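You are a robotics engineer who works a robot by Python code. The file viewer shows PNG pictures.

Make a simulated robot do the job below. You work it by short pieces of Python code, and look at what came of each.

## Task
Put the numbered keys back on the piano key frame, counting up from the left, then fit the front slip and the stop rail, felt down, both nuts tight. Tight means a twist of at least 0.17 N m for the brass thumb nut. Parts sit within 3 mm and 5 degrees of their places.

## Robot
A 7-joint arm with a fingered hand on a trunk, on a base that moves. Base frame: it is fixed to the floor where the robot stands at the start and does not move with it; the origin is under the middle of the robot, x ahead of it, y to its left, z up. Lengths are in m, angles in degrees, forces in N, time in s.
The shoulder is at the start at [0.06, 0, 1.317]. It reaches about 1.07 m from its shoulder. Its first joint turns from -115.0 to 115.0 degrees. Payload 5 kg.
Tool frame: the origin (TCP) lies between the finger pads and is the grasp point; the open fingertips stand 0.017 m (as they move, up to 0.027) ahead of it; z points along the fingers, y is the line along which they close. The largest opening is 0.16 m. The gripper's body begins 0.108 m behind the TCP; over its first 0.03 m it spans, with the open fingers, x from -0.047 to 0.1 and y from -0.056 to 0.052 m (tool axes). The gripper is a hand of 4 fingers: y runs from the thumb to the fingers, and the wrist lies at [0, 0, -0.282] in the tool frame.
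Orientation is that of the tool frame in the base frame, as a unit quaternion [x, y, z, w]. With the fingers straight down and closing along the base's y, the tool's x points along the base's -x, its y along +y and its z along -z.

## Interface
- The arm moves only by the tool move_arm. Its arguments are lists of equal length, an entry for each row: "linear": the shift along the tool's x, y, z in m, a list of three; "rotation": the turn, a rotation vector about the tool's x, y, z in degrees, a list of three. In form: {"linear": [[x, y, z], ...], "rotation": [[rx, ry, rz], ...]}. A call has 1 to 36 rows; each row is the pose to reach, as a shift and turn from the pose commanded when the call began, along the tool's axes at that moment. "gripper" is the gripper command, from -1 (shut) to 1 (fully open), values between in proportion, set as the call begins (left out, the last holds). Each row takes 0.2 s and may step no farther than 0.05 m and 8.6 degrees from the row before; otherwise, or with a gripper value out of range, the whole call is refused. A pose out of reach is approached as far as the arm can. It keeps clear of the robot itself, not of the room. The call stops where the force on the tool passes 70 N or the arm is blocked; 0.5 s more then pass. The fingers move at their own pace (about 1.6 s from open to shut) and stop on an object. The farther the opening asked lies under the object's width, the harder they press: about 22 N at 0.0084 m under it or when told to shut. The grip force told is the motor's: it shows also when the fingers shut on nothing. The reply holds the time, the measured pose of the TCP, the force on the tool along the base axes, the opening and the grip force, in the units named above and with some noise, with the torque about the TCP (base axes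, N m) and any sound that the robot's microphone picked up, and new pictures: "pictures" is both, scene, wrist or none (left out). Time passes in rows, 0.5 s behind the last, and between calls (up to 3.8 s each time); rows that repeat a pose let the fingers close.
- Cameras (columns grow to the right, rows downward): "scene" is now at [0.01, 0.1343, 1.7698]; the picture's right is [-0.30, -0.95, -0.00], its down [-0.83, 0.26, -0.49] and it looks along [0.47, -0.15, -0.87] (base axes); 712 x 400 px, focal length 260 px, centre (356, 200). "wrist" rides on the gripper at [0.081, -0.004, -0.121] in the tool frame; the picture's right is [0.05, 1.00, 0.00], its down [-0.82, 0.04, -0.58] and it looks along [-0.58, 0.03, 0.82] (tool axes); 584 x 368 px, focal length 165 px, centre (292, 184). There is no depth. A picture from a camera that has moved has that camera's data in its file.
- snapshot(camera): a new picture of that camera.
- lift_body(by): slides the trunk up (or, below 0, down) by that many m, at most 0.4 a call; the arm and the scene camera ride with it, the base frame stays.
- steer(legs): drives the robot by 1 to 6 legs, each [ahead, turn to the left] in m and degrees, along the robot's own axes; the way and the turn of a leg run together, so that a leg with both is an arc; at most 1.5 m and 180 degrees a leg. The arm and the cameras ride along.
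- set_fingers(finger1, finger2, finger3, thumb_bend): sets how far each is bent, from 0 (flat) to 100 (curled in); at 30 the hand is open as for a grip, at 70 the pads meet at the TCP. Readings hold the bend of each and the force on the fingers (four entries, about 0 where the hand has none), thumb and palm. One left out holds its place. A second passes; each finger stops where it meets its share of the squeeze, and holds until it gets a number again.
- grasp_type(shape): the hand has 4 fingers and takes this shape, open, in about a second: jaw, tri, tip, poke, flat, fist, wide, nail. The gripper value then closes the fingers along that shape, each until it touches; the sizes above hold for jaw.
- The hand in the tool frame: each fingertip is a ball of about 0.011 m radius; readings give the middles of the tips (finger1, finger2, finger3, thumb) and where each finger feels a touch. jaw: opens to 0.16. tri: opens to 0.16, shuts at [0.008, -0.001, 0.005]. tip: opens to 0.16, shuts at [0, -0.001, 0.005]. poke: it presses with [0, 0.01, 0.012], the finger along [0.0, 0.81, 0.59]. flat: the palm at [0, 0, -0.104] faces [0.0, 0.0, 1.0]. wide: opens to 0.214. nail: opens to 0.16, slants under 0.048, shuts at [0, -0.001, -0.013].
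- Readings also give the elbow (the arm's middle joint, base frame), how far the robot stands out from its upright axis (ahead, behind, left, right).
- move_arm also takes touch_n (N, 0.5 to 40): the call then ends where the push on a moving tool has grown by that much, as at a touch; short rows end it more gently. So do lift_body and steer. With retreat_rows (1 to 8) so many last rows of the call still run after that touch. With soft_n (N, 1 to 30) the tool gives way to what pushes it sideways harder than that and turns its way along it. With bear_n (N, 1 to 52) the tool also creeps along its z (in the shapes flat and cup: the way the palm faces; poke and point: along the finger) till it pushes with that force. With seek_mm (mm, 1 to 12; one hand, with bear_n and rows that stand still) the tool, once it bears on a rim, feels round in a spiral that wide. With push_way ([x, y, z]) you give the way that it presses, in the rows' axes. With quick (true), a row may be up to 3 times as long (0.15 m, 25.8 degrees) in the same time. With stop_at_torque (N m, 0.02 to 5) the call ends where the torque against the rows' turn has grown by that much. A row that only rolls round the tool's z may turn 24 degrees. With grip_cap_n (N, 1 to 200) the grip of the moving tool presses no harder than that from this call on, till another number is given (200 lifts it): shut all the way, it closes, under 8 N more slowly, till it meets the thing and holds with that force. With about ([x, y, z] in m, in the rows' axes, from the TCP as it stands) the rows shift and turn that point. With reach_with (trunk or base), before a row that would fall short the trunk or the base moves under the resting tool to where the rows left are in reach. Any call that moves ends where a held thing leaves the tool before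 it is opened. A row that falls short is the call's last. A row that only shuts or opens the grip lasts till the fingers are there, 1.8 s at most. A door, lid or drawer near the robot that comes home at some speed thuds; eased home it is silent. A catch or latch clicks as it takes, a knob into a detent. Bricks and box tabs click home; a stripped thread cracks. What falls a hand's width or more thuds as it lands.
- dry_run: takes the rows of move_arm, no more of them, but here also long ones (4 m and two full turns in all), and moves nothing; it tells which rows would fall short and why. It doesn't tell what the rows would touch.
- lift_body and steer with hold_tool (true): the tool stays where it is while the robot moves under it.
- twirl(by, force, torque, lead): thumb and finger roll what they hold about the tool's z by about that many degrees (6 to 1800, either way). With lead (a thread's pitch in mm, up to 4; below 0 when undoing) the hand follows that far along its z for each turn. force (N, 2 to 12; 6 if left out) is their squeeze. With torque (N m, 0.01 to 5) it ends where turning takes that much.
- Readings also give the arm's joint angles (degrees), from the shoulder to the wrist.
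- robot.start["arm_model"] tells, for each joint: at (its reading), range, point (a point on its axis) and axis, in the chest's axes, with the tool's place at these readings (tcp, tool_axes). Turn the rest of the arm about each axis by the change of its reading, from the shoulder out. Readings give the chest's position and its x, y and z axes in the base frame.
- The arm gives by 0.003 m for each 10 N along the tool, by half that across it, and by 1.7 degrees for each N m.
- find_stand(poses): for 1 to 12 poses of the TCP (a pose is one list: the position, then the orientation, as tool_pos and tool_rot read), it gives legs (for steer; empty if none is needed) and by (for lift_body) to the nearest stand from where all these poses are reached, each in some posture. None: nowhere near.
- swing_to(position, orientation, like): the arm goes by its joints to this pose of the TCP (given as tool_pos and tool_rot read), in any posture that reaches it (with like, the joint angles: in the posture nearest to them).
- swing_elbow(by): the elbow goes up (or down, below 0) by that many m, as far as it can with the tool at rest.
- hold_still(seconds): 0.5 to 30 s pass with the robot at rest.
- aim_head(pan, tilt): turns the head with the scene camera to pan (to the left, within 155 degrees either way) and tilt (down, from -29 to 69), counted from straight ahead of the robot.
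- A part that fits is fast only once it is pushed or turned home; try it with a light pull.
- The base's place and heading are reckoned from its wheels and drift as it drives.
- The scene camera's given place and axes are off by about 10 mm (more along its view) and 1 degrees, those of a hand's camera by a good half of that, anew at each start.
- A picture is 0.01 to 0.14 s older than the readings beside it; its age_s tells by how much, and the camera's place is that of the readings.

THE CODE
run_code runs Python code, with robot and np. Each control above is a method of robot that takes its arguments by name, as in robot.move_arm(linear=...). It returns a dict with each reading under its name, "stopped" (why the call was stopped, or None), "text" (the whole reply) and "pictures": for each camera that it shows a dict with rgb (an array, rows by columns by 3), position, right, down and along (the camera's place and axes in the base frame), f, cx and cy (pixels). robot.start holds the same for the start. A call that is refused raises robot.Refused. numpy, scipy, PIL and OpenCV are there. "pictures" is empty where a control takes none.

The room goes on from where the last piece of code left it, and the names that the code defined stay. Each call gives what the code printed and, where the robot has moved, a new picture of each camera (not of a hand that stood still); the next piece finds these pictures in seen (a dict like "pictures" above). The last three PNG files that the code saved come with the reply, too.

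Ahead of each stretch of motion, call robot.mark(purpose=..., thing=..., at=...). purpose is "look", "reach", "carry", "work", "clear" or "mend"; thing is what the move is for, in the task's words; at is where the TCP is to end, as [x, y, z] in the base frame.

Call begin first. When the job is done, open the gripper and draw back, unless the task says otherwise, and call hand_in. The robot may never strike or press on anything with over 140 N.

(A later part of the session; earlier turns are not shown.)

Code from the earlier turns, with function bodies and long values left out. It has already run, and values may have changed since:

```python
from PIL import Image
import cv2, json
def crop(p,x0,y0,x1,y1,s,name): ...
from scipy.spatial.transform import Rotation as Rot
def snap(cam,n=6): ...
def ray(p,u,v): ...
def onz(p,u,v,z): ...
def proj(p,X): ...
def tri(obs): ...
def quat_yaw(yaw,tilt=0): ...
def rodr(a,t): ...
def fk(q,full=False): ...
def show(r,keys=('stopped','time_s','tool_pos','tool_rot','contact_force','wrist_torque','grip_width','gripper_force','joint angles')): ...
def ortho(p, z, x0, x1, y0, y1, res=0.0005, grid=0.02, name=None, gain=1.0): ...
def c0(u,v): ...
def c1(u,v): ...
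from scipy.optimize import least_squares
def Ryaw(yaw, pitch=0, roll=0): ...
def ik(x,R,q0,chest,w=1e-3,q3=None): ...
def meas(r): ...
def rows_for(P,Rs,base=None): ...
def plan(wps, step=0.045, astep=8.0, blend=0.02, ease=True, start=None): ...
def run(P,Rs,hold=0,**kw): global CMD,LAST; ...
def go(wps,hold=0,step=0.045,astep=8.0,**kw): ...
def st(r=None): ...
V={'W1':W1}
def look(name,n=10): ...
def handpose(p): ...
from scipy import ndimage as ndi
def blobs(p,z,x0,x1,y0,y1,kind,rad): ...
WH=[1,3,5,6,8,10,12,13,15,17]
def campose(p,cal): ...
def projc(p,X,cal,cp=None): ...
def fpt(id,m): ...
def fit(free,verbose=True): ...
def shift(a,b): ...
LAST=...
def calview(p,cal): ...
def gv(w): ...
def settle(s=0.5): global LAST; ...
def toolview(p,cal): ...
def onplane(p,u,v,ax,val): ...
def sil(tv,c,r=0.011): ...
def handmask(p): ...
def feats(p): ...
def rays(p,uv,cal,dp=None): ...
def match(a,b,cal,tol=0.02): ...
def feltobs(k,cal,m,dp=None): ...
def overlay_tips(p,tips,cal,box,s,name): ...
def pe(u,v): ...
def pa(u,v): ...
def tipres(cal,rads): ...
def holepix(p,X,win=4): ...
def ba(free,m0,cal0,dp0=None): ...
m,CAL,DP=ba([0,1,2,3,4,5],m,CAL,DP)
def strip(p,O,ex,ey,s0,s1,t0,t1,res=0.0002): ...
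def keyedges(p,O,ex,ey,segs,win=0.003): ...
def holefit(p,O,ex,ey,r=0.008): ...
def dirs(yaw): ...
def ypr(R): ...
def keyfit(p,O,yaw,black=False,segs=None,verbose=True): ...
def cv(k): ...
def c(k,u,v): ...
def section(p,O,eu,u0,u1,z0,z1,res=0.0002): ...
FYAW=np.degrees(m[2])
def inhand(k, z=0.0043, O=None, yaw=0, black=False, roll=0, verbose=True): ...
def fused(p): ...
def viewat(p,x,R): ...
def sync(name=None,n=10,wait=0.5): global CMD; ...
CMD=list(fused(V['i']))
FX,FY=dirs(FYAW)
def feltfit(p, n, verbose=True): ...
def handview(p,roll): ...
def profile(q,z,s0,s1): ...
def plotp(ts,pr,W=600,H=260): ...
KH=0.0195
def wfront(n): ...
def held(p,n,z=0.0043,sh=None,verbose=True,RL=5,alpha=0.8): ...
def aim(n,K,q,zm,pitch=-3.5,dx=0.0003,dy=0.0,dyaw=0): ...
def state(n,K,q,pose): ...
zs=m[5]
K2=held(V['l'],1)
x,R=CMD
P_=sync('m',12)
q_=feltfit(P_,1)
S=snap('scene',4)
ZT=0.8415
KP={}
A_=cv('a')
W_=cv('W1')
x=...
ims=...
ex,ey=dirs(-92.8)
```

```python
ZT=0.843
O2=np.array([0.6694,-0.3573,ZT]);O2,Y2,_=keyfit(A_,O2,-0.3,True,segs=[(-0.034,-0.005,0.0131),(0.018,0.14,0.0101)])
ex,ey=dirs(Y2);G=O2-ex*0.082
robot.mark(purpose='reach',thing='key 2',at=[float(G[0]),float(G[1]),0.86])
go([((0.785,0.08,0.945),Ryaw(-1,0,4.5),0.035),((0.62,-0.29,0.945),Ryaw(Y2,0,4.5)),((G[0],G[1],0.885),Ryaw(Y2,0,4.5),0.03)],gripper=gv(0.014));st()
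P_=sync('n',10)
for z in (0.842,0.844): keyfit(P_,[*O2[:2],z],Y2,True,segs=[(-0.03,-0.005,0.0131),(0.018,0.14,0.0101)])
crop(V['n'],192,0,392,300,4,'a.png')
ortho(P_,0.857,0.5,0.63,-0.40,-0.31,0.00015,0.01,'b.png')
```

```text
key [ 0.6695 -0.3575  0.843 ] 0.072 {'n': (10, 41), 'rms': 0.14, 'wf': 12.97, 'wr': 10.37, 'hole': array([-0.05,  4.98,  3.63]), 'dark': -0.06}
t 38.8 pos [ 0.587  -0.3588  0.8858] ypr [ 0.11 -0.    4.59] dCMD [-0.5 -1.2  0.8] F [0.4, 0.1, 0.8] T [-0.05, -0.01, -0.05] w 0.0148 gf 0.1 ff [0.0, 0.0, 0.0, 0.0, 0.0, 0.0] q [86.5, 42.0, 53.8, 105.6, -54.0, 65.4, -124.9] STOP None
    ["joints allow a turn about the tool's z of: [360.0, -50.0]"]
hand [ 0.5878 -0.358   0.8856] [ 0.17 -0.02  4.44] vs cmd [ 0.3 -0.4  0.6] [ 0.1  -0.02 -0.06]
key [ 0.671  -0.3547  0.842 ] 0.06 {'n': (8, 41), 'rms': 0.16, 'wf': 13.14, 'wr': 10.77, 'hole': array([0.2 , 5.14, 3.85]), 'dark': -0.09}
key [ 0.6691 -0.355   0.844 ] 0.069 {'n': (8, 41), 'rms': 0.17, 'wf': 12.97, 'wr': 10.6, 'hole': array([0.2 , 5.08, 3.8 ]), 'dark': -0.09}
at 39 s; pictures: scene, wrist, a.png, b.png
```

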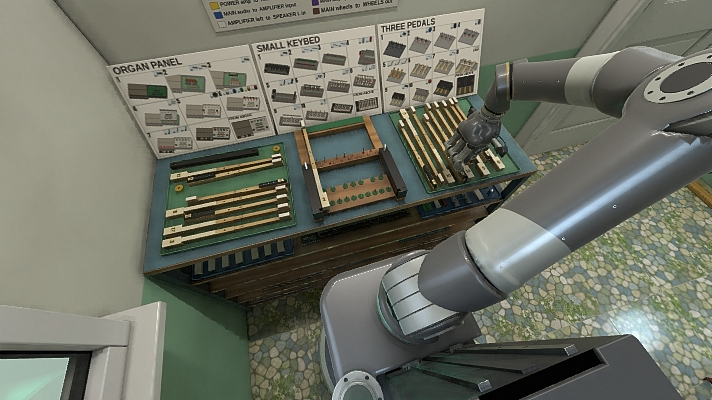

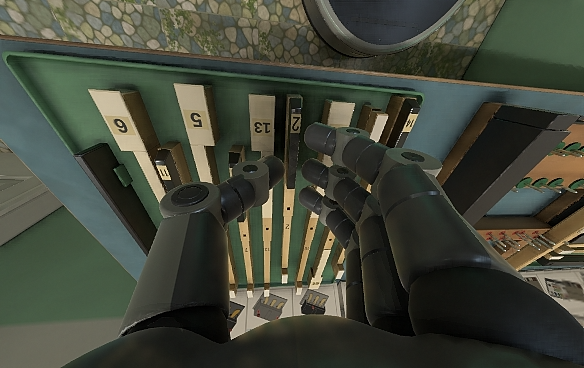

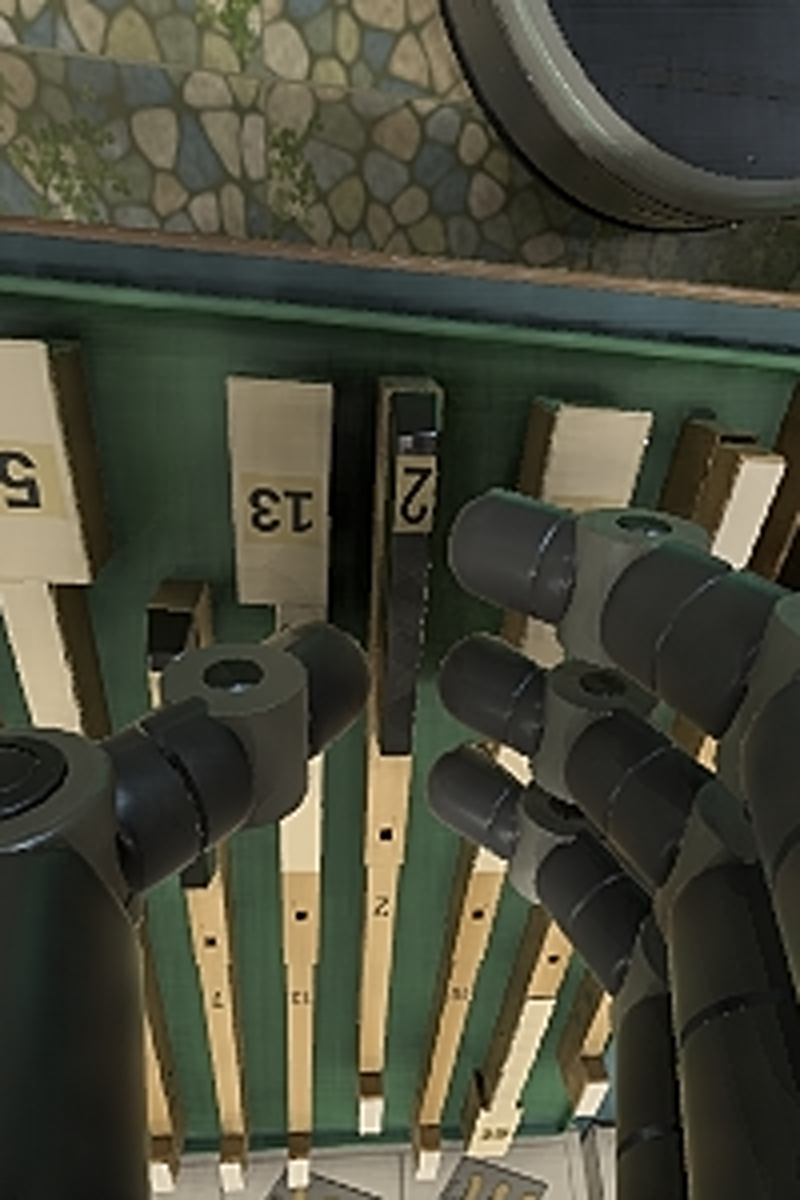

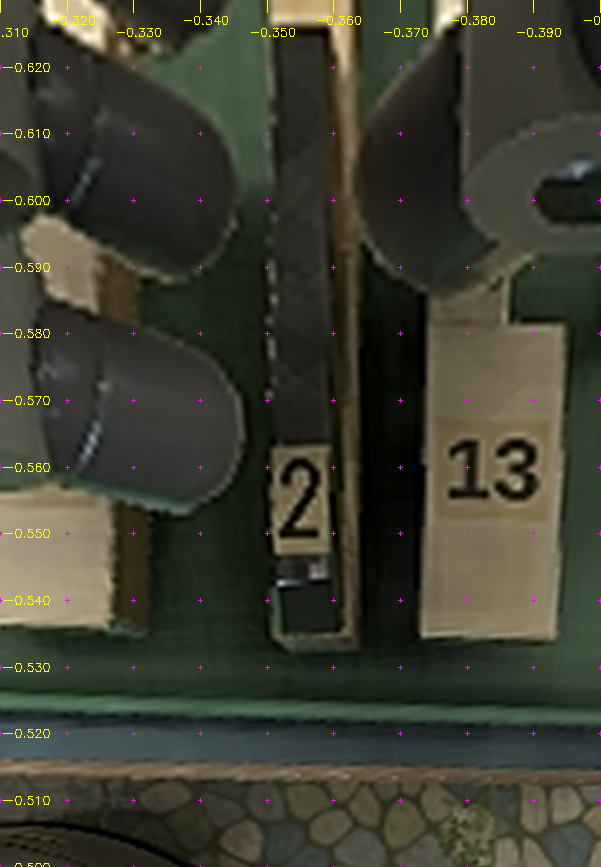

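```python
G=np.array([0.585,-0.3551]);Y2=0.06
go([((*G,0.873),Ryaw(Y2,0,4.5),0.005),((*G,0.8592),Ryaw(Y2,0,4.5))],step=0.004,touch_n=3);st()
P_=sync('o',10);st()
keyfit(P_,[0.670,-0.355,0.843],Y2,True,segs=[(-0.02,-0.005,0.0131),(0.018,0.14,0.0101)])
crop(V['o'],232,40,372,260,4.5,'a.png')
```

```text
t 41.1 pos [ 0.5837 -0.3541  0.8661] ypr [ 0.23 -0.01  4.36] dCMD [0. 0. 0.] F [-0.6, 1.2, -0.1] T [-0.04, 0.01, -0.03] w 0.0148 gf 0.1 ff [0.0, 0.1, 0.0, 0.1, 0.9, 0.0] q [85.7, 43.0, 52.5, 107.1, -54.7, 62.4, -122.6] STOP stopped in row 7: the force on the tool changed by as much as was asked; the commanded pose now lies on the row's line, as far along as the tool got
    ['touch: [-, -, -, [-0.0001, -0.0219, 0.019]]', "joints allow a turn about the tool's z of: [360.0, -50.0]", "stopped in row 7: the force on the tool changed by as much as was asked; the commanded pose now lies on the row's line, as far along as the tool got"]
hand [ 0.5844 -0.3543  0.8665] [0.15 0.   4.41] vs cmd [ 0.7 -0.2  0.4] [-0.08  0.01  0.05]
t 41.6 pos [ 0.5837 -0.3541  0.8665] ypr [ 0.23 -0.01  4.36] dCMD [-0.7  0.2  0. ] F [0.8, 0.4, 1.8] T [-0.03, -0.01, 0.01] w 0.013 gf 0.1 ff [0.0, 0.0, 0.1, 0.0, 1.7, 0.1] q [85.8, 43.0, 52.5, 107.1, -54.7, 62.5, -122.6] STOP None
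    ['mean force: [0.12, 0.08, 1.67]', 'touch: [-, -, -, [0.0008, -0.0223, 0.0192]]']
key [ 0.6699 -0.355   0.843 ] 0.033 {'n': (5, 39), 'rms': 0.21, 'wf': 13.68, 'wr': 10.57, 'hole': array([0.2 , 4.93, 3.69]), 'dark': -0.08}
at 42 s; pictures: scene, wrist, a.png
```

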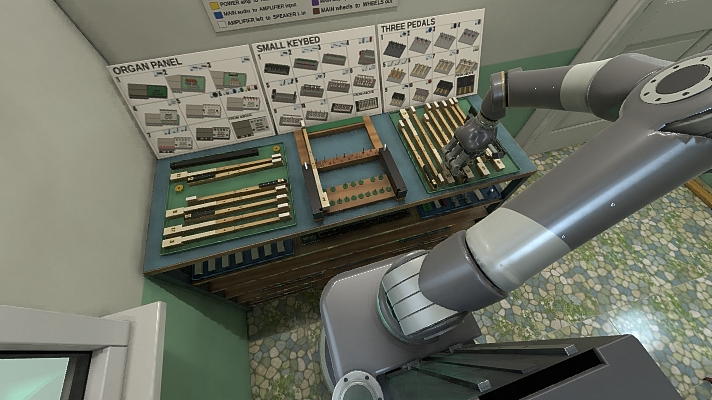

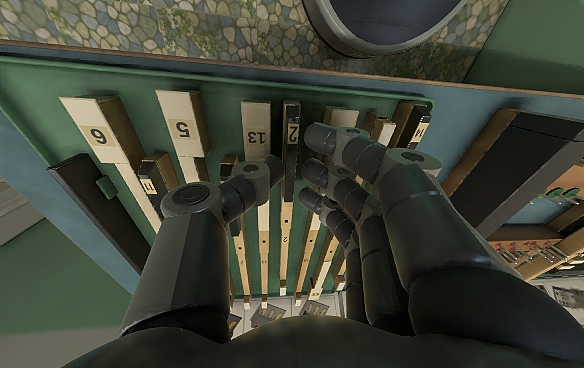

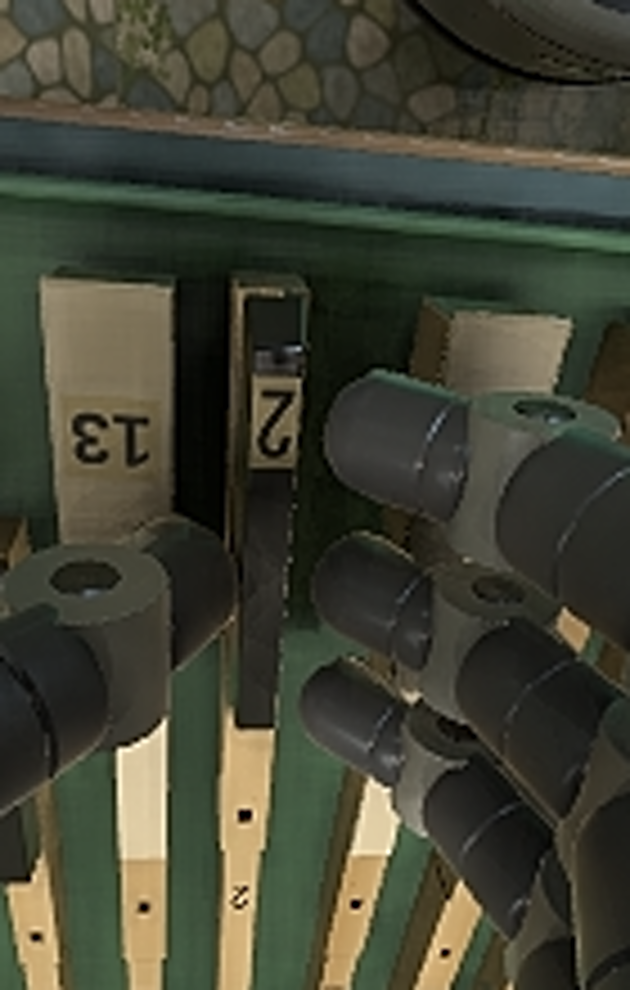

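```python
q=viewat(V['i'],*fused(V['i']));print('key 4 now',onz(q,332.5,93.6,0.8425),'key 8',onz(q,205,68,0.8425))
x,R=CMD
go([(x+[0,0.0012,0.0012],R),(x+[0,0.0026,0.0005],R)],step=0.002);st()
go([(x+[0,0.0026,-0.007],R)],step=0.002,touch_n=2.5);st()
P_=sync('o',10);st()
keyfit(P_,[0.670,-0.355,0.843],Y2,True,segs=[(-0.02,-0.005,0.0131),(0.018,0.14,0.0101)])
crop(V['o'],232,80,352,220,4.5,'a.png')
```

```text
key 4 now [0.7961 0.3921 0.8425] key 8 [0.6859 0.4111 0.8425]
t 42.2 pos [ 0.5839 -0.3507  0.8677] ypr [ 0.11 -0.    4.36] dCMD [-0.5  1.   0.7] F [-0.3, -1.3, 0.0] T [0.02, 0.01, -0.04] w 0.0132 gf 0.1 ff [0.0, 0.0, 0.1, 0.0, 0.0, 0.1] q [85.8, 42.8, 52.6, 107.4, -54.5, 62.3, -122.4] STOP None
    ["joints allow a turn about the tool's z of: [360.0, -50.0]"]
t 43.8 pos [ 0.5844 -0.3523  0.8616] ypr [ 0.23 -0.01  4.36] dCMD [0. 0. 0.] F [0.5, 0.6, 2.8] T [-0.02, 0.01, 0.01] w 0.0138 gf 0.0 ff [0.0, 0.0, 0.1, 0.0, 1.9, 0.0] q [85.4, 43.2, 52.1, 107.4, -54.8, 61.8, -121.9] STOP stopped in row 4: the force on the tool changed by as much as was asked; the commanded pose now lies on the row's line, as far along as the tool got
    ['touch: [-, -, -, [-0.0004, -0.0262, 0.0138]]', "joints allow a turn about the tool's z of: [360.0, -50.0]", "stopped in row 4: the force on the tool changed by as much as was asked; the commanded pose now lies on the row's line, as far along as the tool got"]
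hand [ 0.5854 -0.3515  0.8628] [ 0.15 -0.03  4.37] vs cmd [1.  0.8 1.2] [-0.07 -0.02  0.01]
t 44.3 pos [ 0.5844 -0.3522  0.8618] ypr [ 0.23 -0.01  4.36] dCMD [-1.  -0.7 -1. ] F [0.3, -0.3, 3.1] T [-0.07, 0.03, 0.01] w 0.0133 gf 0.0 ff [0.1, 0.0, 0.0, 0.0, 2.4, 0.1] q [85.4, 43.2, 52.2, 107.4, -54.8, 61.8, -121.9] STOP None
    ['mean force: [0.61, 0.57, 2.14]', 'touch: [-, -, -, [0.0008, -0.0265, 0.0145]]']
key [ 0.6707 -0.3536  0.843 ] -0.348 {'n': (5, 40), 'rms': 0.16, 'wf': 13.66, 'wr': 10.54, 'hole': array([0.19, 5.13, 3.64]), 'dark': -0.08}
at 44 s; pictures: scene, wrist, a.png
```

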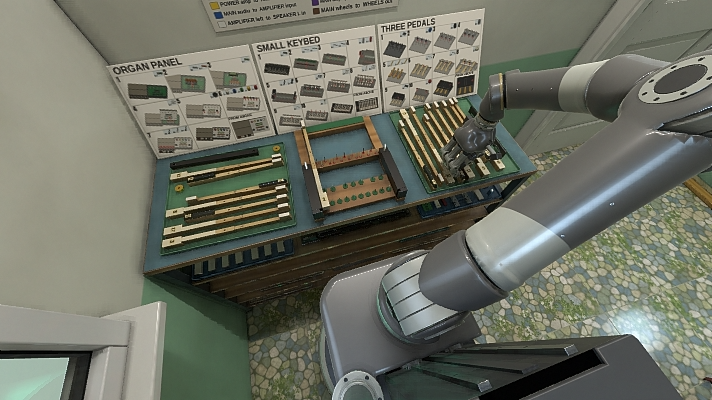

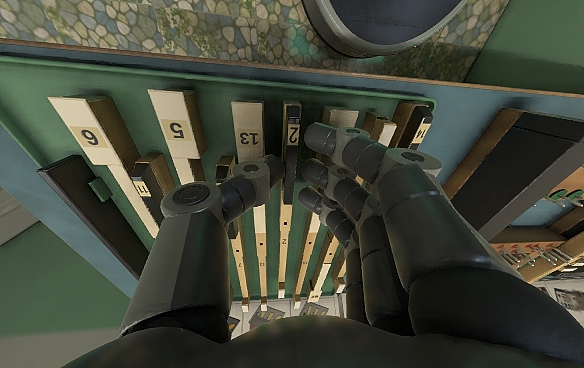

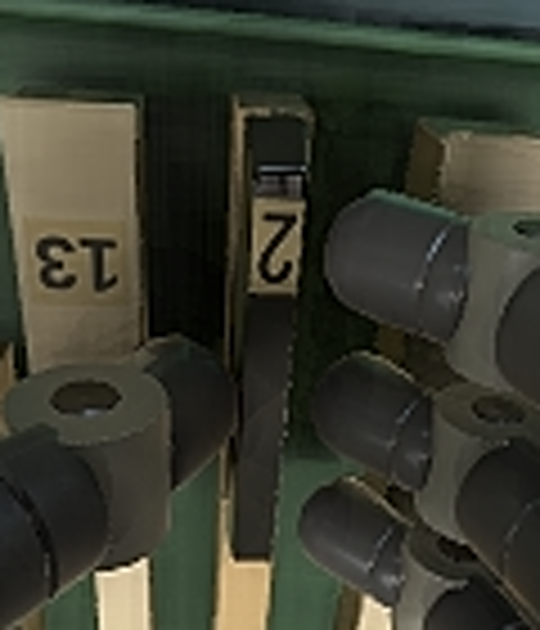

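```python
x,R=CMD
go([(x+[0,0,-0.003],R)],step=0.0015,touch_n=5);st()
go([tuple(CMD)],hold=1,gripper=-1,grip_cap_n=14);st()
P_=sync('p',10);print(LAST['fingertips'])
keyfit(P_,[0.670,-0.354,0.843],Y2,True,segs=[(-0.02,-0.005,0.0131),(0.018,0.14,0.0101)])
crop(V['p'],232,80,352,260,4.5,'a.png')
```

```text
t 45.2 pos [ 0.5852 -0.351   0.861 ] ypr [ 0.22 -0.12  4.13] dCMD [-0.2  0.5  1.2] F [-0.2, 2.2, 7.3] T [-0.13, 0.03, 0.01] w 0.0129 gf 0.0 ff [0.0, 0.0, 0.1, 0.0, 6.0, 0.0] q [85.2, 43.3, 52.0, 107.5, -54.9, 61.4, -121.6] STOP None
    ['touch: [-, -, -, [0.0, -0.0256, 0.0136]]', "joints allow a turn about the tool's z of: [360.0, -50.0]"]
t 46.3 pos [ 0.5839 -0.3513  0.8585] ypr [ 0.23 -0.01  4.47] dCMD [-1.5  0.2 -1.3] F [-1.3, 0.3, -0.3] T [0.01, -0.01, 0.02] w 0.0051 gf 14.2 ff [3.9, 3.7, 4.2, 0.0, 11.7, 0.0] q [85.2, 43.6, 51.9, 107.4, -54.9, 61.4, -121.8] STOP None
    ['mean force: [0.07, 0.69, 2.12]', 'touch: [[0.03, 0.0046, 0.0064], [-0.0006, 0.0039, 0.007], [-0.0304, 0.0043, 0.0072], [0.0, -0.0049, 0.0055]]', "joints allow a turn about the tool's z of: [360.0, -50.0]"]
hand [ 0.5852 -0.3517  0.8586] [ 0.2  -0.04  4.5 ] vs cmd [-0.1 -0.1 -1.1] [ 0.05 -0.01  0.13]
[[0.0303, 0.014, 0.0063], [0.0001, 0.013, 0.0063], [-0.0304, 0.012, 0.007], [0.0005, -0.0147, 0.0035]]
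key [ 0.6702 -0.3523  0.843 ] -0.594 {'n': (5, 39), 'rms': 0.22, 'wf': 12.96, 'wr': 10.4, 'hole': array([-0.12,  4.31,  3.49]), 'dark': -0.11}
at 47 s; pictures: scene, wrist, a.png
```

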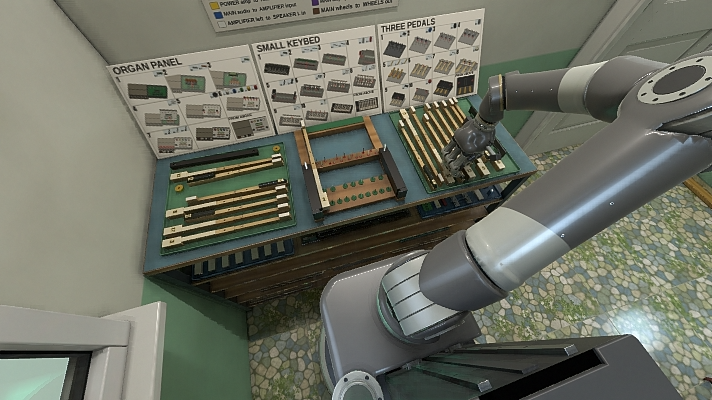

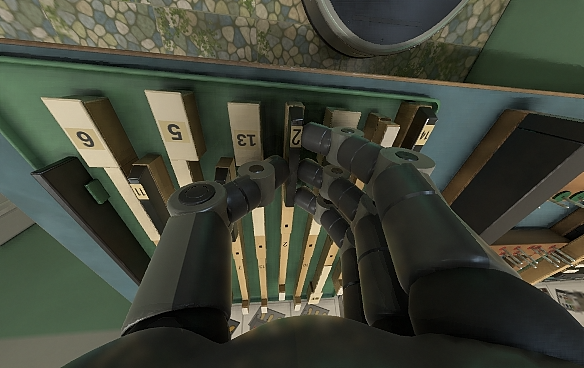

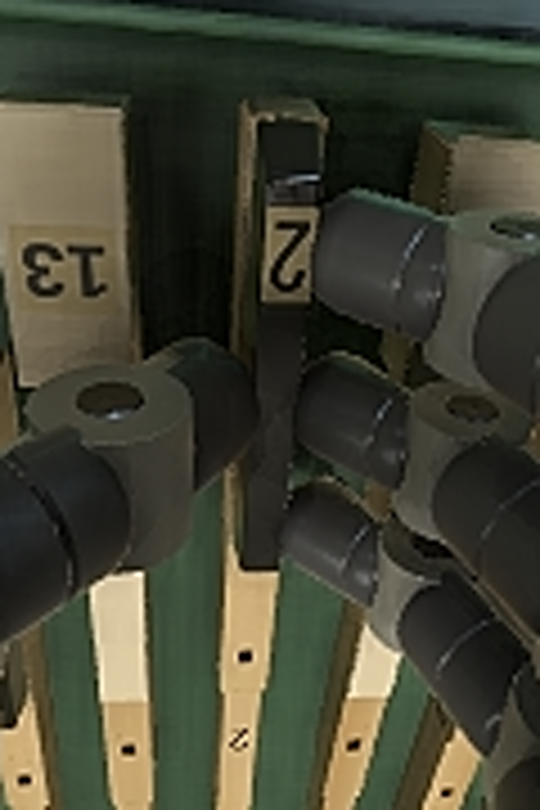

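```python
B2=fpt(('r',2),m)
robot.mark(purpose='carry',thing='key 2',at=[float(B2[0]-0.085),float(B2[1]),0.895])
x,R=CMD
go([(x+[0,0,0.012],R,0.006),(x+[0,0,0.05],R,0.015)]);st()
P_=sync('q',20)
Image.fromarray(np.hstack([ortho(handview(V[k],4.5),z,-0.065,0.25,-0.025,0.025,0.00028,0,gain=1.3) for z in (-0.0016,-0.0156) for k in 'opq'])).save('a.png')
```

```text
t 48.3 pos [ 0.585  -0.3513  0.909 ] ypr [0.23 0.11 4.47] dCMD [-0.2  0.4  0.4] F [-0.2, 0.4, 0.0] T [-0.02, 0.11, -0.03] w 0.0053 gf 13.7 ff [4.5, 4.3, 4.4, 0.1, 12.9, 0.1] q [87.4, 38.9, 55.0, 106.1, -51.8, 67.1, -126.7] STOP None
    ['touch: [[0.03, 0.0046, 0.0059], [-0.0002, 0.0048, 0.006], [-0.0303, 0.0044, 0.0071], [0.0009, -0.0042, 0.0058]]', "joints allow a turn about the tool's z of: [360.0, -50.0]"]
hand [ 0.585  -0.3521  0.9089] [0.19 0.11 4.49] vs cmd [-0.2 -0.5  0.2] [-0.01  0.14 -0.01]
at 49 s; pictures: scene, wrist, a.png
```

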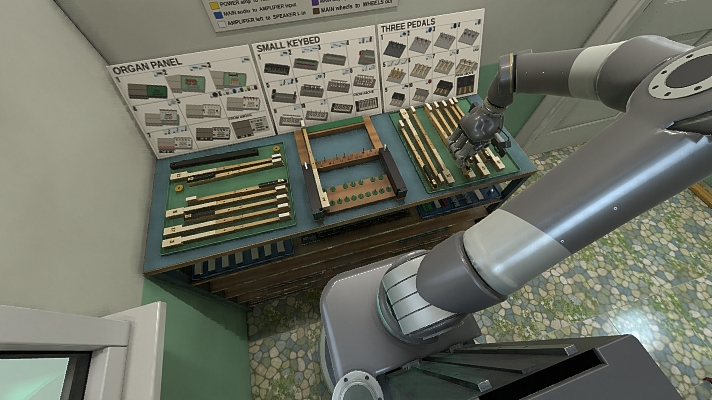

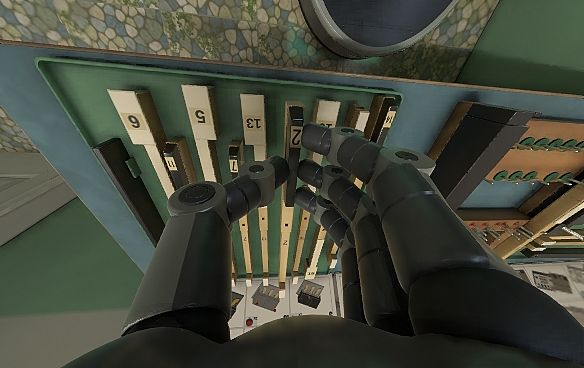

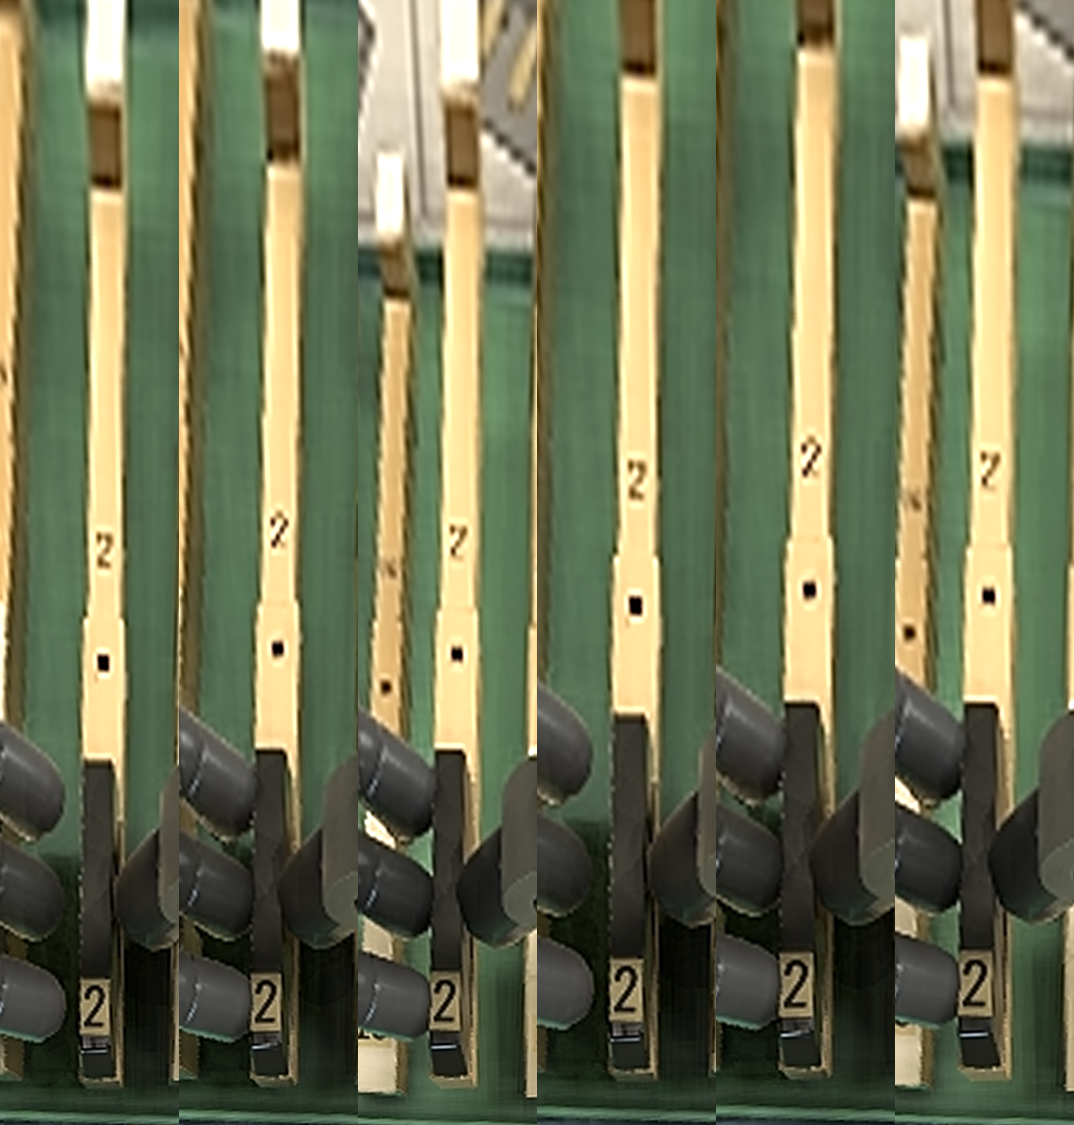

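```python
def held_top(p,n,z=0.0156,RL=4.5,ref=None,verbose=True,alpha=0.8):
    wf=wfront(n);pit=0.0;ex,ey=dirs(0);O=np.array([0.085,0,-z]);Lb=np.array([-0.03,0.0,-z+0.014])
    for it in range(4 if ref else 1):
        Rv=Ryaw(0,pit,RL);q=viewat(p,np.zeros(3),Rv)
        for j in range(3):
            h=holefit(q,O,ex,ey,0.009);O=O+ex*h[0]+ey*h[1]
            ss,ts,im,ok=strip(q,Lb,ex,ey,-0.0125,0.0125,-0.0035,0.0035);pr=np.percentile(im[...,0]-0.5*im[...,2],85,axis=1)
            g=ndi.gaussian_filter1d(pr,2,order=1);i0=np.argmax(np.where(ss<-0.004,g,0));i1=np.argmin(np.where(ss>0.004,g,0))
            cen=lambda i:(abs(g[max(i-4,0):i+5])@ss[max(i-4,0):i+5])/abs(g[max(i-4,0):i+5]).sum()
            Lb=Lb+ex*(cen(i0)+cen(i1))/2
        if ref: pit-=np.degrees((ref-(O[0]-Lb[0]))/0.115)
    if not ref: print('label->hole',O[0]-Lb[0],'len',cen(i1)-cen(i0))
    C=q['position'];sh=O[0];step=sh+0.014;k=(C[2]+z+KH)/(C[2]+z)
    ss,ts,im,ok=strip(q,np.array([0,O[1],-z]),ex,ey,-0.05,0.22,-0.018,0.018);ts=ts+O[1]
    ch=im[...,0]-im[...,2];x=np.array([O[1]*1000,-10.,0])
    for it in range(4):
      Rr=[];Ll=[]
      for a in range(0,len(ss)-15,15):
        s=ss[a:a+15].mean();pr=ch[a:a+15].mean(0)
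        for side in(-1,1):
            if abs(s-step)<0.006 or s>sh+0.125 or s<sh-0.128: continue
            if side<0 and -0.018<s<0.05: continue
            if side>0 and s<0.068: continue
            w=wf if s<step else 0.0101
            t0=(x[0]+x[2]+x[1]*(s-sh))/1000+side*(w/2+(0.0008 if side<0 else 0))
            d=side*(ts-t0);W=0.0022 if s<0.12 else 0.003
            if s<0:
                K=pr[abs(d+0.0008)<0.001].max();Bg=pr[(d>0.002)&(d<0.003)].mean()
                if K-Bg<8: continue
                i=np.nonzero((d>-0.0015)&(d<0.003)&(pr>(K+Bg)/2))[0].min();Rr.append((s,ts[i]-0.0001,w));continue
            K=pr[(d<-W)&(d>-W-0.0012)].mean();Bg=pr[(d>W)&(d<W+0.001)].mean();Bg2=pr[(d>W+0.001)&(d<W+0.002)].mean()
            if K-Bg<16 or abs(Bg-Bg2)>0.2*(K-Bg): continue
            sel=abs(d)<W;b=np.clip((pr[sel]-Bg)/(K-Bg),-0.2,1.2)
            (Rr if side<0 else Ll).append((s,t0+side*(d[sel].min()-0.0001+b.sum()*0.0002),w))
      Rr=np.array(Rr).reshape(-1,3);Ll=np.array(Ll).reshape(-1,3)
      # the black top's own edges at the label
      s2,t2,im2,_=strip(q,Lb*[1,0,1]+[0,(x[0]+x[2]*1.7+x[1]*(Lb[0]-sh))/1000,0],ex,ey,-0.007,0.007,-0.008,0.008)
      pr=np.percentile(im2[...,0],70,axis=0);g=ndi.gaussian_filter1d(pr,1.5,order=1);i0=np.argmax(np.where(abs(t2+0.0043)<0.0018,g,0));i1=np.argmin(np.where(abs(t2-0.0043)<0.0018,g,0))
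      tl=(t2[i0]+t2[i1])*500+x[0]+x[2]*1.7+x[1]*(Lb[0]-sh)
      def parts(x):
        bot=x[0]+x[1]*(C[0]+(Rr[:,0]-C[0])*k-sh)-Rr[:,2]*500;bot=C[1]*1000+(bot-C[1]*1000)/k
        top=x[0]+x[2]+x[1]*(Rr[:,0]-sh)-Rr[:,2]*500
        return (top+np.where(Rr[:,0]<0,0.9,alpha)*np.minimum(bot-top,0)-Rr[:,1]*1000),(x[0]+x[2]+x[1]*(Ll[:,0]-sh)+Ll[:,2]*500-Ll[:,1]*1000),x[0]+x[2]*1.72+x[1]*(Lb[0]-sh)-tl
      def res(x):
        a,b,c_=parts(x);return np.r_[a/0.35,b/0.35,(x[0]+x[2]-O[1]*1000)/0.15,c_/0.1,x[2]/0.6]
      x=least_squares(res,x,loss='soft_l1').x
    roll=np.degrees(-x[2]/1000/KH);yaw=np.degrees(x[1]/1000);a,b,c_=parts(x)
    md=lambda v:round(float(np.median(v)),2) if len(v) else None
    if verbose: print('held: hole s %.1f top %.2f bottom %.2f yaw %.2f sag %.2f roll %.1f'%(sh*1000,(x[0]+x[2]),x[0],yaw,-pit,roll),'nR',(Rr[:,0]<0).sum(),(Rr[:,0]>0).sum(),'nL',len(Ll),'res',md(a[Rr[:,0]<0]),md(a[Rr[:,0]>0]),md(b),round(c_,2),'hole',round(O[1]*1000,2),'label',round(Lb[0]*1000,1),round(tl,2),round((t2[i1]-t2[i0])*1000,1))
    Rk=Rot.from_euler('ZYX',[yaw,0,roll],degrees=True)
    return Rv.inv().apply([sh,x[0]/1000,-z-KH]),Rv.inv()*Rk
held_top(V['p'],2);held_top(V['o'],2,z=0.0195);held_top(V['q'],2)
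```

```text
label->hole 0.11534080276508009 len 0.01592613448652424
held: hole s 84.9 top -0.72 bottom -0.94 yaw -0.64 sag -0.00 roll -0.6 nR 9 50 nL 44 res 0.24 -0.08 0.05 -0.05 hole -1.06 label -30.5 0.79 8.2
label->hole 0.1154375070559508 len 0.016161998062487075
held: hole s 85.0 top -1.93 bottom -2.15 yaw -0.45 sag -0.00 roll -0.6 nR 9 50 nL 44 res 0.09 -0.01 -0.02 0.02 hole -2.12 label -30.5 -0.88 8.4
label->hole 0.11339355977749925 len 0.016424420599161264
held: hole s 83.2 top -0.86 bottom -1.29 yaw -0.65 sag -0.00 roll -1.2 nR 9 49 nL 43 res 0.17 -0.08 0.02 -0.03 hole -1.15 label -30.2 0.76 8.0
at 49 s; pictures: none, as the robot has not moved
```

```python
def feltfit2(p,n,verbose=True):
    B=fpt(('r',n),m);out=[]
    for kind,z,xr,rad in(('g',m[4],(0.555,0.65),0.0092),('r',m[5],(0.70,0.765),0.0047)):
        for X,r_ in blobs(p,z,*xr,max(B[1]-0.16,-0.13),min(B[1]+0.03,0.13),kind,rad):
            k=min(range(1,18),key=lambda k:np.linalg.norm(fpt((kind,k),m)-X))
            if k>n and np.linalg.norm(fpt((kind,k),m)-X)<0.005 and abs(r_-rad)<0.0005: out.append(((kind,k),X))
    out.sort(key=lambda o:o[0]);C=p['position']
    if verbose: print('felts',[(k[0]+str(k[1]),*np.round((X-fpt(k,m))[:2]*1000,1).tolist()) for k,X in out])
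    def model(q,Pm):
        d=Pm-B;Y=B+d+q[:3]+np.cross([q[4],q[5],q[3]],d)
        return (C+(Y-C)*(Pm[2]-C[2])/(Y[2]-C[2]))[:2]
    def res(q):
        q=q/1000
        return np.r_[np.ravel([(model(q,fpt(k,m))-X[:2])/(0.00012+0.002*np.linalg.norm(X[:2]-C[:2])) for k,X in out]),q[2]/0.0008,q[3]/0.0017,q[4:6]/0.0017]
    q=least_squares(res,np.zeros(6),loss='soft_l1').x/1000
    if verbose: print(' frame offset mm',np.round(q[:3]*1000,2),'yaw,rx,ry',np.round(np.degrees(q[3:]),2))
    return q
def state(n,K,q,pose):
    hp,Rk=K;x,R=pose;M_=x+R.apply(hp)-fpt(('r',n),m)-q[:3];e=(R*Rk).as_euler('ZYX',degrees=True);e[0]-=FYAW+np.degrees(q[3])*0.7
    L=0.1472 if n in WH else 0.110
    print('  mouth vs pin: along %.2f across %.2f above seat %.1f | yaw %.2f pitch %.2f roll %.2f | front across %.2f, above rest %.1f'%(M_@FX*1000,M_@FY*1000,M_[2]*1000,*e,(M_@FY-L*np.radians(e[0]))*1000,(M_[2]+L*np.radians(e[1]))*1000))
    return M_@FX,M_@FY,M_[2],e
K_=held_top(V['q'],2,ref=0.1154)
T,RT=aim(2,K_,np.array([0,0.001,0,0]),0.893,pitch=-1.0);print(T,ypr(RT))
go([((0.59,-0.33,0.965),RT),((T[0],T[1]-0.03,0.965),RT),(T,RT,0.02)],step=0.04);st()
P_=sync('r',14);K_=held_top(V['r'],2,ref=0.1154);q_=feltfit2(P_,2);state(2,K_,q_,CMD)
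crop(V['r'],172,0,392,290,3.6,'a.png')
```

```text
held: hole s 85.1 top -0.68 bottom -1.20 yaw -0.53 sag 0.92 roll -1.5 nR 9 50 nL 44 res 0.01 -0.02 -0.01 0.03 hole -1.01 label -30.3 0.73 8.0
[0.6552 0.0977 0.9266] [-0.4758 -1.9381  6.0094]
t 52.2 pos [0.656  0.0974 0.9252] ypr [-0.79 -1.91  5.98] dCMD [ 0.8 -0.3 -1.4] F [-0.4, 0.3, -0.5] T [0.02, 0.06, 0.0] w 0.0054 gf 14.2 ff [4.8, 4.0, 4.9, 0.0, 13.7, 0.0] q [44.5, 27.0, 62.5, 121.9, -40.4, 51.6, -69.1] STOP None
    ['touch: [[0.0312, 0.0044, 0.0063], [0.0, 0.0042, 0.0059], [-0.0298, 0.0035, 0.0068], [-0.0002, -0.0049, 0.0057]]', "joints allow a turn about the tool's z of: [270.0, -120.0]"]
hand [0.6573 0.0973 0.9247] [-0.87 -2.02  6.2 ] vs cmd [ 2.1 -0.4 -1.9] [-0.4  -0.09  0.19]
held: hole s 85.4 top -1.30 bottom -1.42 yaw -0.94 sag 1.11 roll -0.4 nR 9 49 nL 19 res 0.33 -0.09 0.13 -0.05 hole -1.17 label -30.0 0.73 8.2
felts [('g3', 0.5, 1.9), ('g4', 0.2, 2.0), ('g5', 0.5, 1.9), ('g6', 0.5, 1.9), ('g7', 0.2, 2.0), ('g8', 0.5, 2.1), ('g9', 0.2, 2.1), ('g10', 0.5, 2.1), ('g11', 0.3, 2.1), ('g12', 0.5, 2.1), ('g13', 0.5, 2.2), ('r13', -0.1, 2.3)]
 frame offset mm [ 0.44  1.88 -0.54] yaw,rx,ry [ 0.01  0.01 -0.  ]
  mouth vs pin: along 2.24 across -1.97 above seat 37.6 | yaw -0.80 pitch -0.89 roll 1.34 | front across -0.44, above rest 35.9
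at 53 s; pictures: scene, wrist, a.png
```

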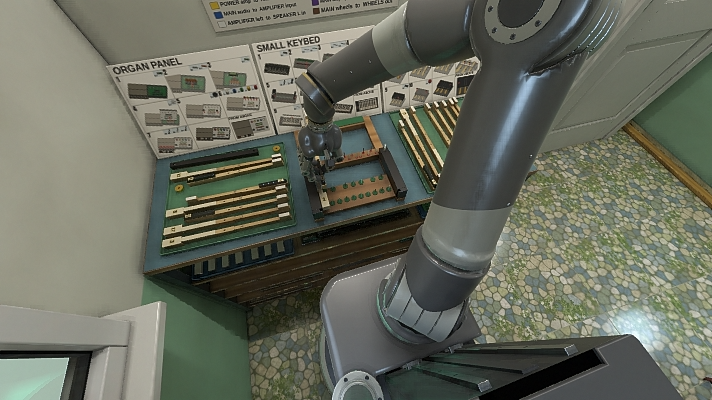

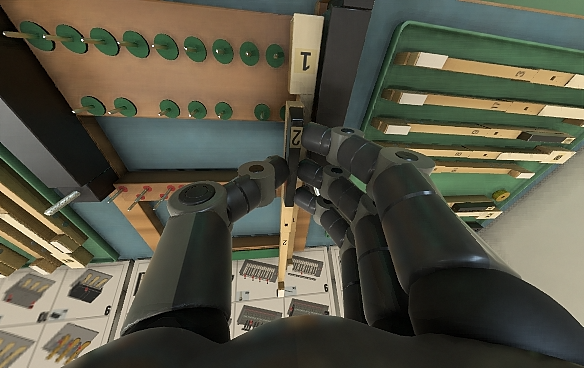

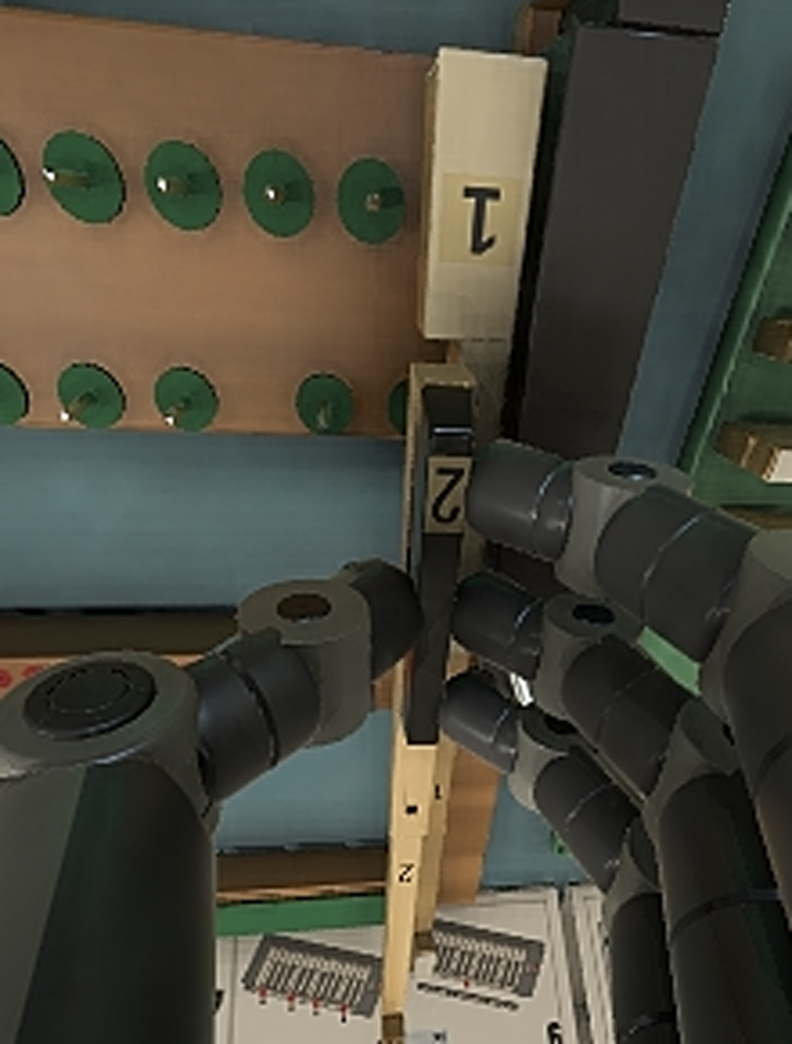

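```python
def avgK(Ks,w=None): return np.average([k[0] for k in Ks],0,w),Rot.concatenate([k[1] for k in Ks]).mean(w)
Kq=held_top(V['q'],2,ref=0.1154,verbose=False);K_=avgK([Kq,K_],[1,1.5])
go([aim(2,K_,q_,zs+0.030,pitch=-1.0,dx=0)],step=0.004);st()
P_=sync('s',14);K_=avgK([Kq,held_top(V['s'],2,ref=0.1154)],[1,1.5]);q_=feltfit2(P_,2);state(2,K_,q_,CMD)
```

```text
t 53.7 pos [0.6551 0.0991 0.9193] ypr [-0.21 -2.06  5.05] dCMD [-0.   0.3  2.3] F [-0.4, -0.2, -0.3] T [0.01, 0.09, -0.01] w 0.0054 gf 13.7 ff [4.8, 4.1, 4.9, 0.0, 13.7, 0.1] q [42.5, 27.2, 61.2, 122.3, -41.8, 51.3, -67.6] STOP None
    ['touch: [[0.0301, 0.0055, 0.0061], [-0.0001, 0.0037, 0.0047], [-0.0298, 0.0037, 0.0073], [0.0005, -0.0044, 0.0055]]', "joints allow a turn about the tool's z of: [270.0, -120.0]"]
hand [0.6552 0.099  0.9195] [-0.36 -1.95  5.03] vs cmd [0.  0.3 2.5] [-0.15  0.09 -0.29]
held: hole s 85.3 top -1.33 bottom -1.43 yaw -0.93 sag 1.18 roll -0.3 nR 9 50 nL 24 res 0.33 -0.09 0.14 -0.09 hole -1.1 label -30.1 0.7 8.2
felts [('g3', 0.2, 2.2), ('g4', 0.3, 2.2), ('g5', 0.2, 2.0), ('g6', 0.2, 2.0), ('g7', 0.2, 2.0), ('g8', 0.2, 2.0), ('g9', 0.3, 1.9), ('g10', 0.2, 1.8), ('g11', 0.3, 1.7), ('g12', 0.2, 1.7), ('g13', 0.2, 1.7), ('g14', 0.3, 1.7), ('r13', 0.7, 1.6)]
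 frame offset mm [0.22 2.13 0.54] yaw,rx,ry [-0.01 -0.02  0.02]
  mouth vs pin: along 0.13 across -0.39 above seat 31.2 | yaw -0.13 pitch -0.87 roll -0.25 | front across -0.14, above rest 29.6
at 54 s; pictures: scene, wrist
```

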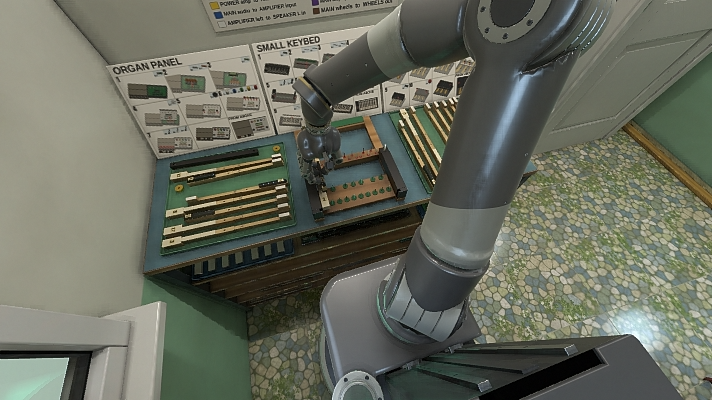

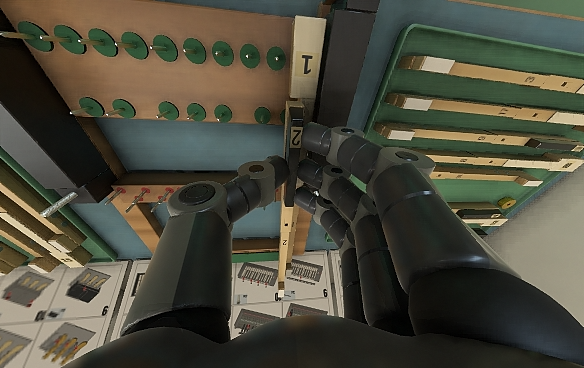

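```python
go([aim(2,K_,q_,zs+0.028,pitch=-1.0,dx=0),aim(2,K_,q_,zs+0.0065,pitch=-1.0,dx=0)],step=0.003,touch_n=3);st()
P_=sync('t',12);st();K2=avgK([Kq,held_top(V['t'],2,ref=0.1154)],[1,3]);q_=feltfit2(P_,2,False);state(2,K2,q_,CMD)
crop(V['t'],212,0,372,290,3.6,'a.png')
```

```text
t 56.3 pos [0.6549 0.0991 0.8932] ypr [ 0.02 -2.07  5.5 ] dCMD [-0.   0.  -1.3] F [1.0, -0.7, 0.2] T [0.0, -0.01, -0.01] w 0.0058 gf 14.3 ff [4.8, 4.2, 5.4, 0.0, 14.4, 0.0] q [40.1, 29.6, 58.0, 123.3, -43.9, 47.5, -64.9] STOP None
    ['touch: [[0.031, 0.0054, 0.0073], [0.0005, 0.0037, 0.0062], [-0.0295, 0.0039, 0.0058], [0.0003, -0.0057, 0.0055]]', "joints allow a turn about the tool's z of: [360.0, -120.0]"]
hand [0.6552 0.0993 0.893 ] [ 0.1  -2.06  5.51] vs cmd [ 0.3  0.2 -1.5] [0.34 0.03 0.23]
t 56.8 pos [0.6549 0.0992 0.8932] ypr [ 0.02 -2.07  5.5 ] dCMD [-0.3 -0.1  0.2] F [1.3, -0.5, 0.2] T [0.03, 0.07, 0.01] w 0.0058 gf 14.2 ff [4.7, 4.0, 5.2, 0.0, 14.5, 0.0] q [40.0, 29.7, 58.0, 123.3, -43.9, 47.5, -64.9] STOP None
    ['mean force: [1.64, -0.38, 0.11]', 'touch: [[0.0307, 0.0064, 0.0065], [-0.0011, 0.0037, 0.0052], [-0.0302, 0.0028, 0.0061], [0.001, -0.0054, 0.0064]]']
held: hole s 85.4 top -1.98 bottom -2.19 yaw -1.29 sag 0.47 roll -0.6 nR 9 49 nL 0 res 0.27 -0.06 None -0.03 hole -2.17 label -30.0 0.8 8.0
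  mouth vs pin: along 0.55 across 0.32 above seat 6.5 | yaw -0.00 pitch -1.46 roll 0.18 | front across 0.32, above rest 3.7
at 57 s; pictures: scene, wrist, a.png
```

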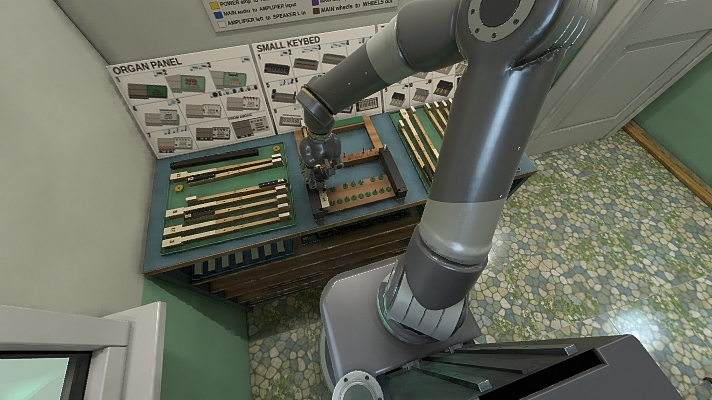

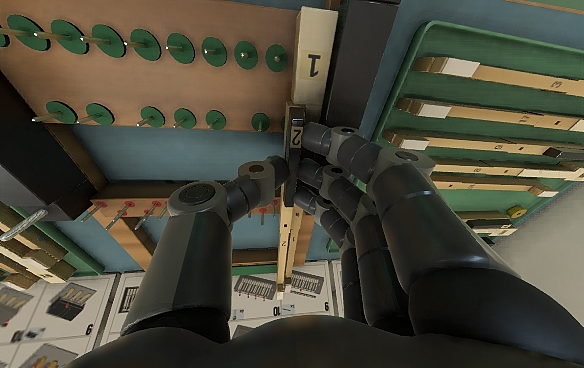

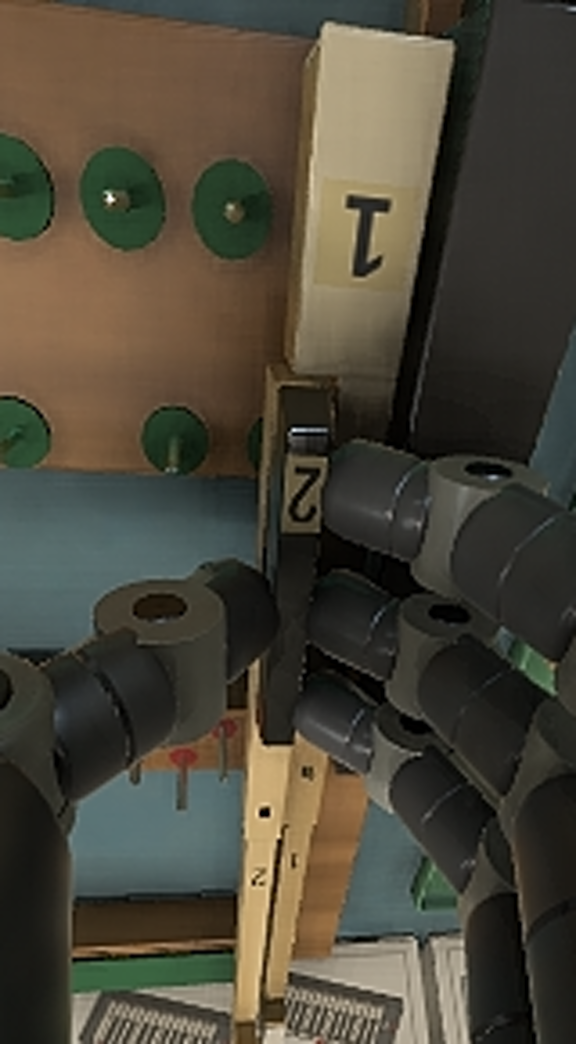

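```python
robot.mark(purpose='clear',thing='key 2',at=[float(CMD[0][0]),float(CMD[0][1]),0.94])
x,R=CMD
go([(x,R)],gripper=gv(0.0098));st()
go([(x+[0,0,0.012],R,0.006),(x+[0.0,0,0.045],R,0.02)]);st()
P_=sync('u',10);q_=feltfit2(P_,2,False)
def pinview(P_,q,n0,n1,name,z=0.8725,x0=0.53,x1=0.80,res=0.00025):
    y1=fpt(('r',n0),m)[1]+0.015;y0=fpt(('r',n1),m)[1]-0.015
    im=ortho(P_,z,x0,x1,y0,y1,res,0,gain=1.25).copy()
    for k in range(n0,n1+1):
        B=fpt(('r',k),m)+q[:3];cv2.circle(im,(int((y1-B[1])/res),int((x1-B[0])/res)),int(0.005/res),(0,255,255),1)
    im=np.ascontiguousarray(np.rot90(im,-1))
    if name: Image.fromarray(im).save(name)
    return im
pinview(P_,q_,1,3,'a.png')
S=snap('scene',4);crop(S,290,130,370,225,8,'b.png')
```

```text
t 57.8 pos [0.6546 0.0991 0.8934] ypr [ 0.02 -2.07  5.5 ] dCMD [-0.6 -0.2  0.4] F [-0.2, -0.4, 1.1] T [0.0, 0.03, 0.0] w 0.0097 gf 0.0 ff [0.9, 0.2, 0.0, 0.0, 0.3, 0.0] q [40.1, 29.6, 58.1, 123.4, -43.8, 47.4, -64.9] STOP None
    ['mean force: [0.89, -0.92, 0.31]', 'touch: [[0.0317, 0.0183, 0.0135], -, -, -]', "joints allow a turn about the tool's z of: [360.0, -120.0]"]
t 58.9 pos [0.6546 0.0986 0.9374] ypr [ 0.12 -2.3   5.38] dCMD [-0.6 -0.7 -0.6] F [0.3, 0.0, 0.5] T [0.01, -0.01, 0.05] w 0.0101 gf 0.1 ff [0.1, 0.0, 0.0, 0.0, 0.0, 0.0] q [45.4, 25.1, 63.9, 121.8, -39.2, 53.2, -71.2] STOP None
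    ["joints allow a turn about the tool's z of: [270.0, -120.0]"]
hand [0.6549 0.0993 0.9373] [ 0.11 -2.08  5.47] vs cmd [-0.4  0.  -0.8] [ 0.01 -0.02 -0.04]
at 59 s; pictures: scene, wrist, a.png, b.png
```

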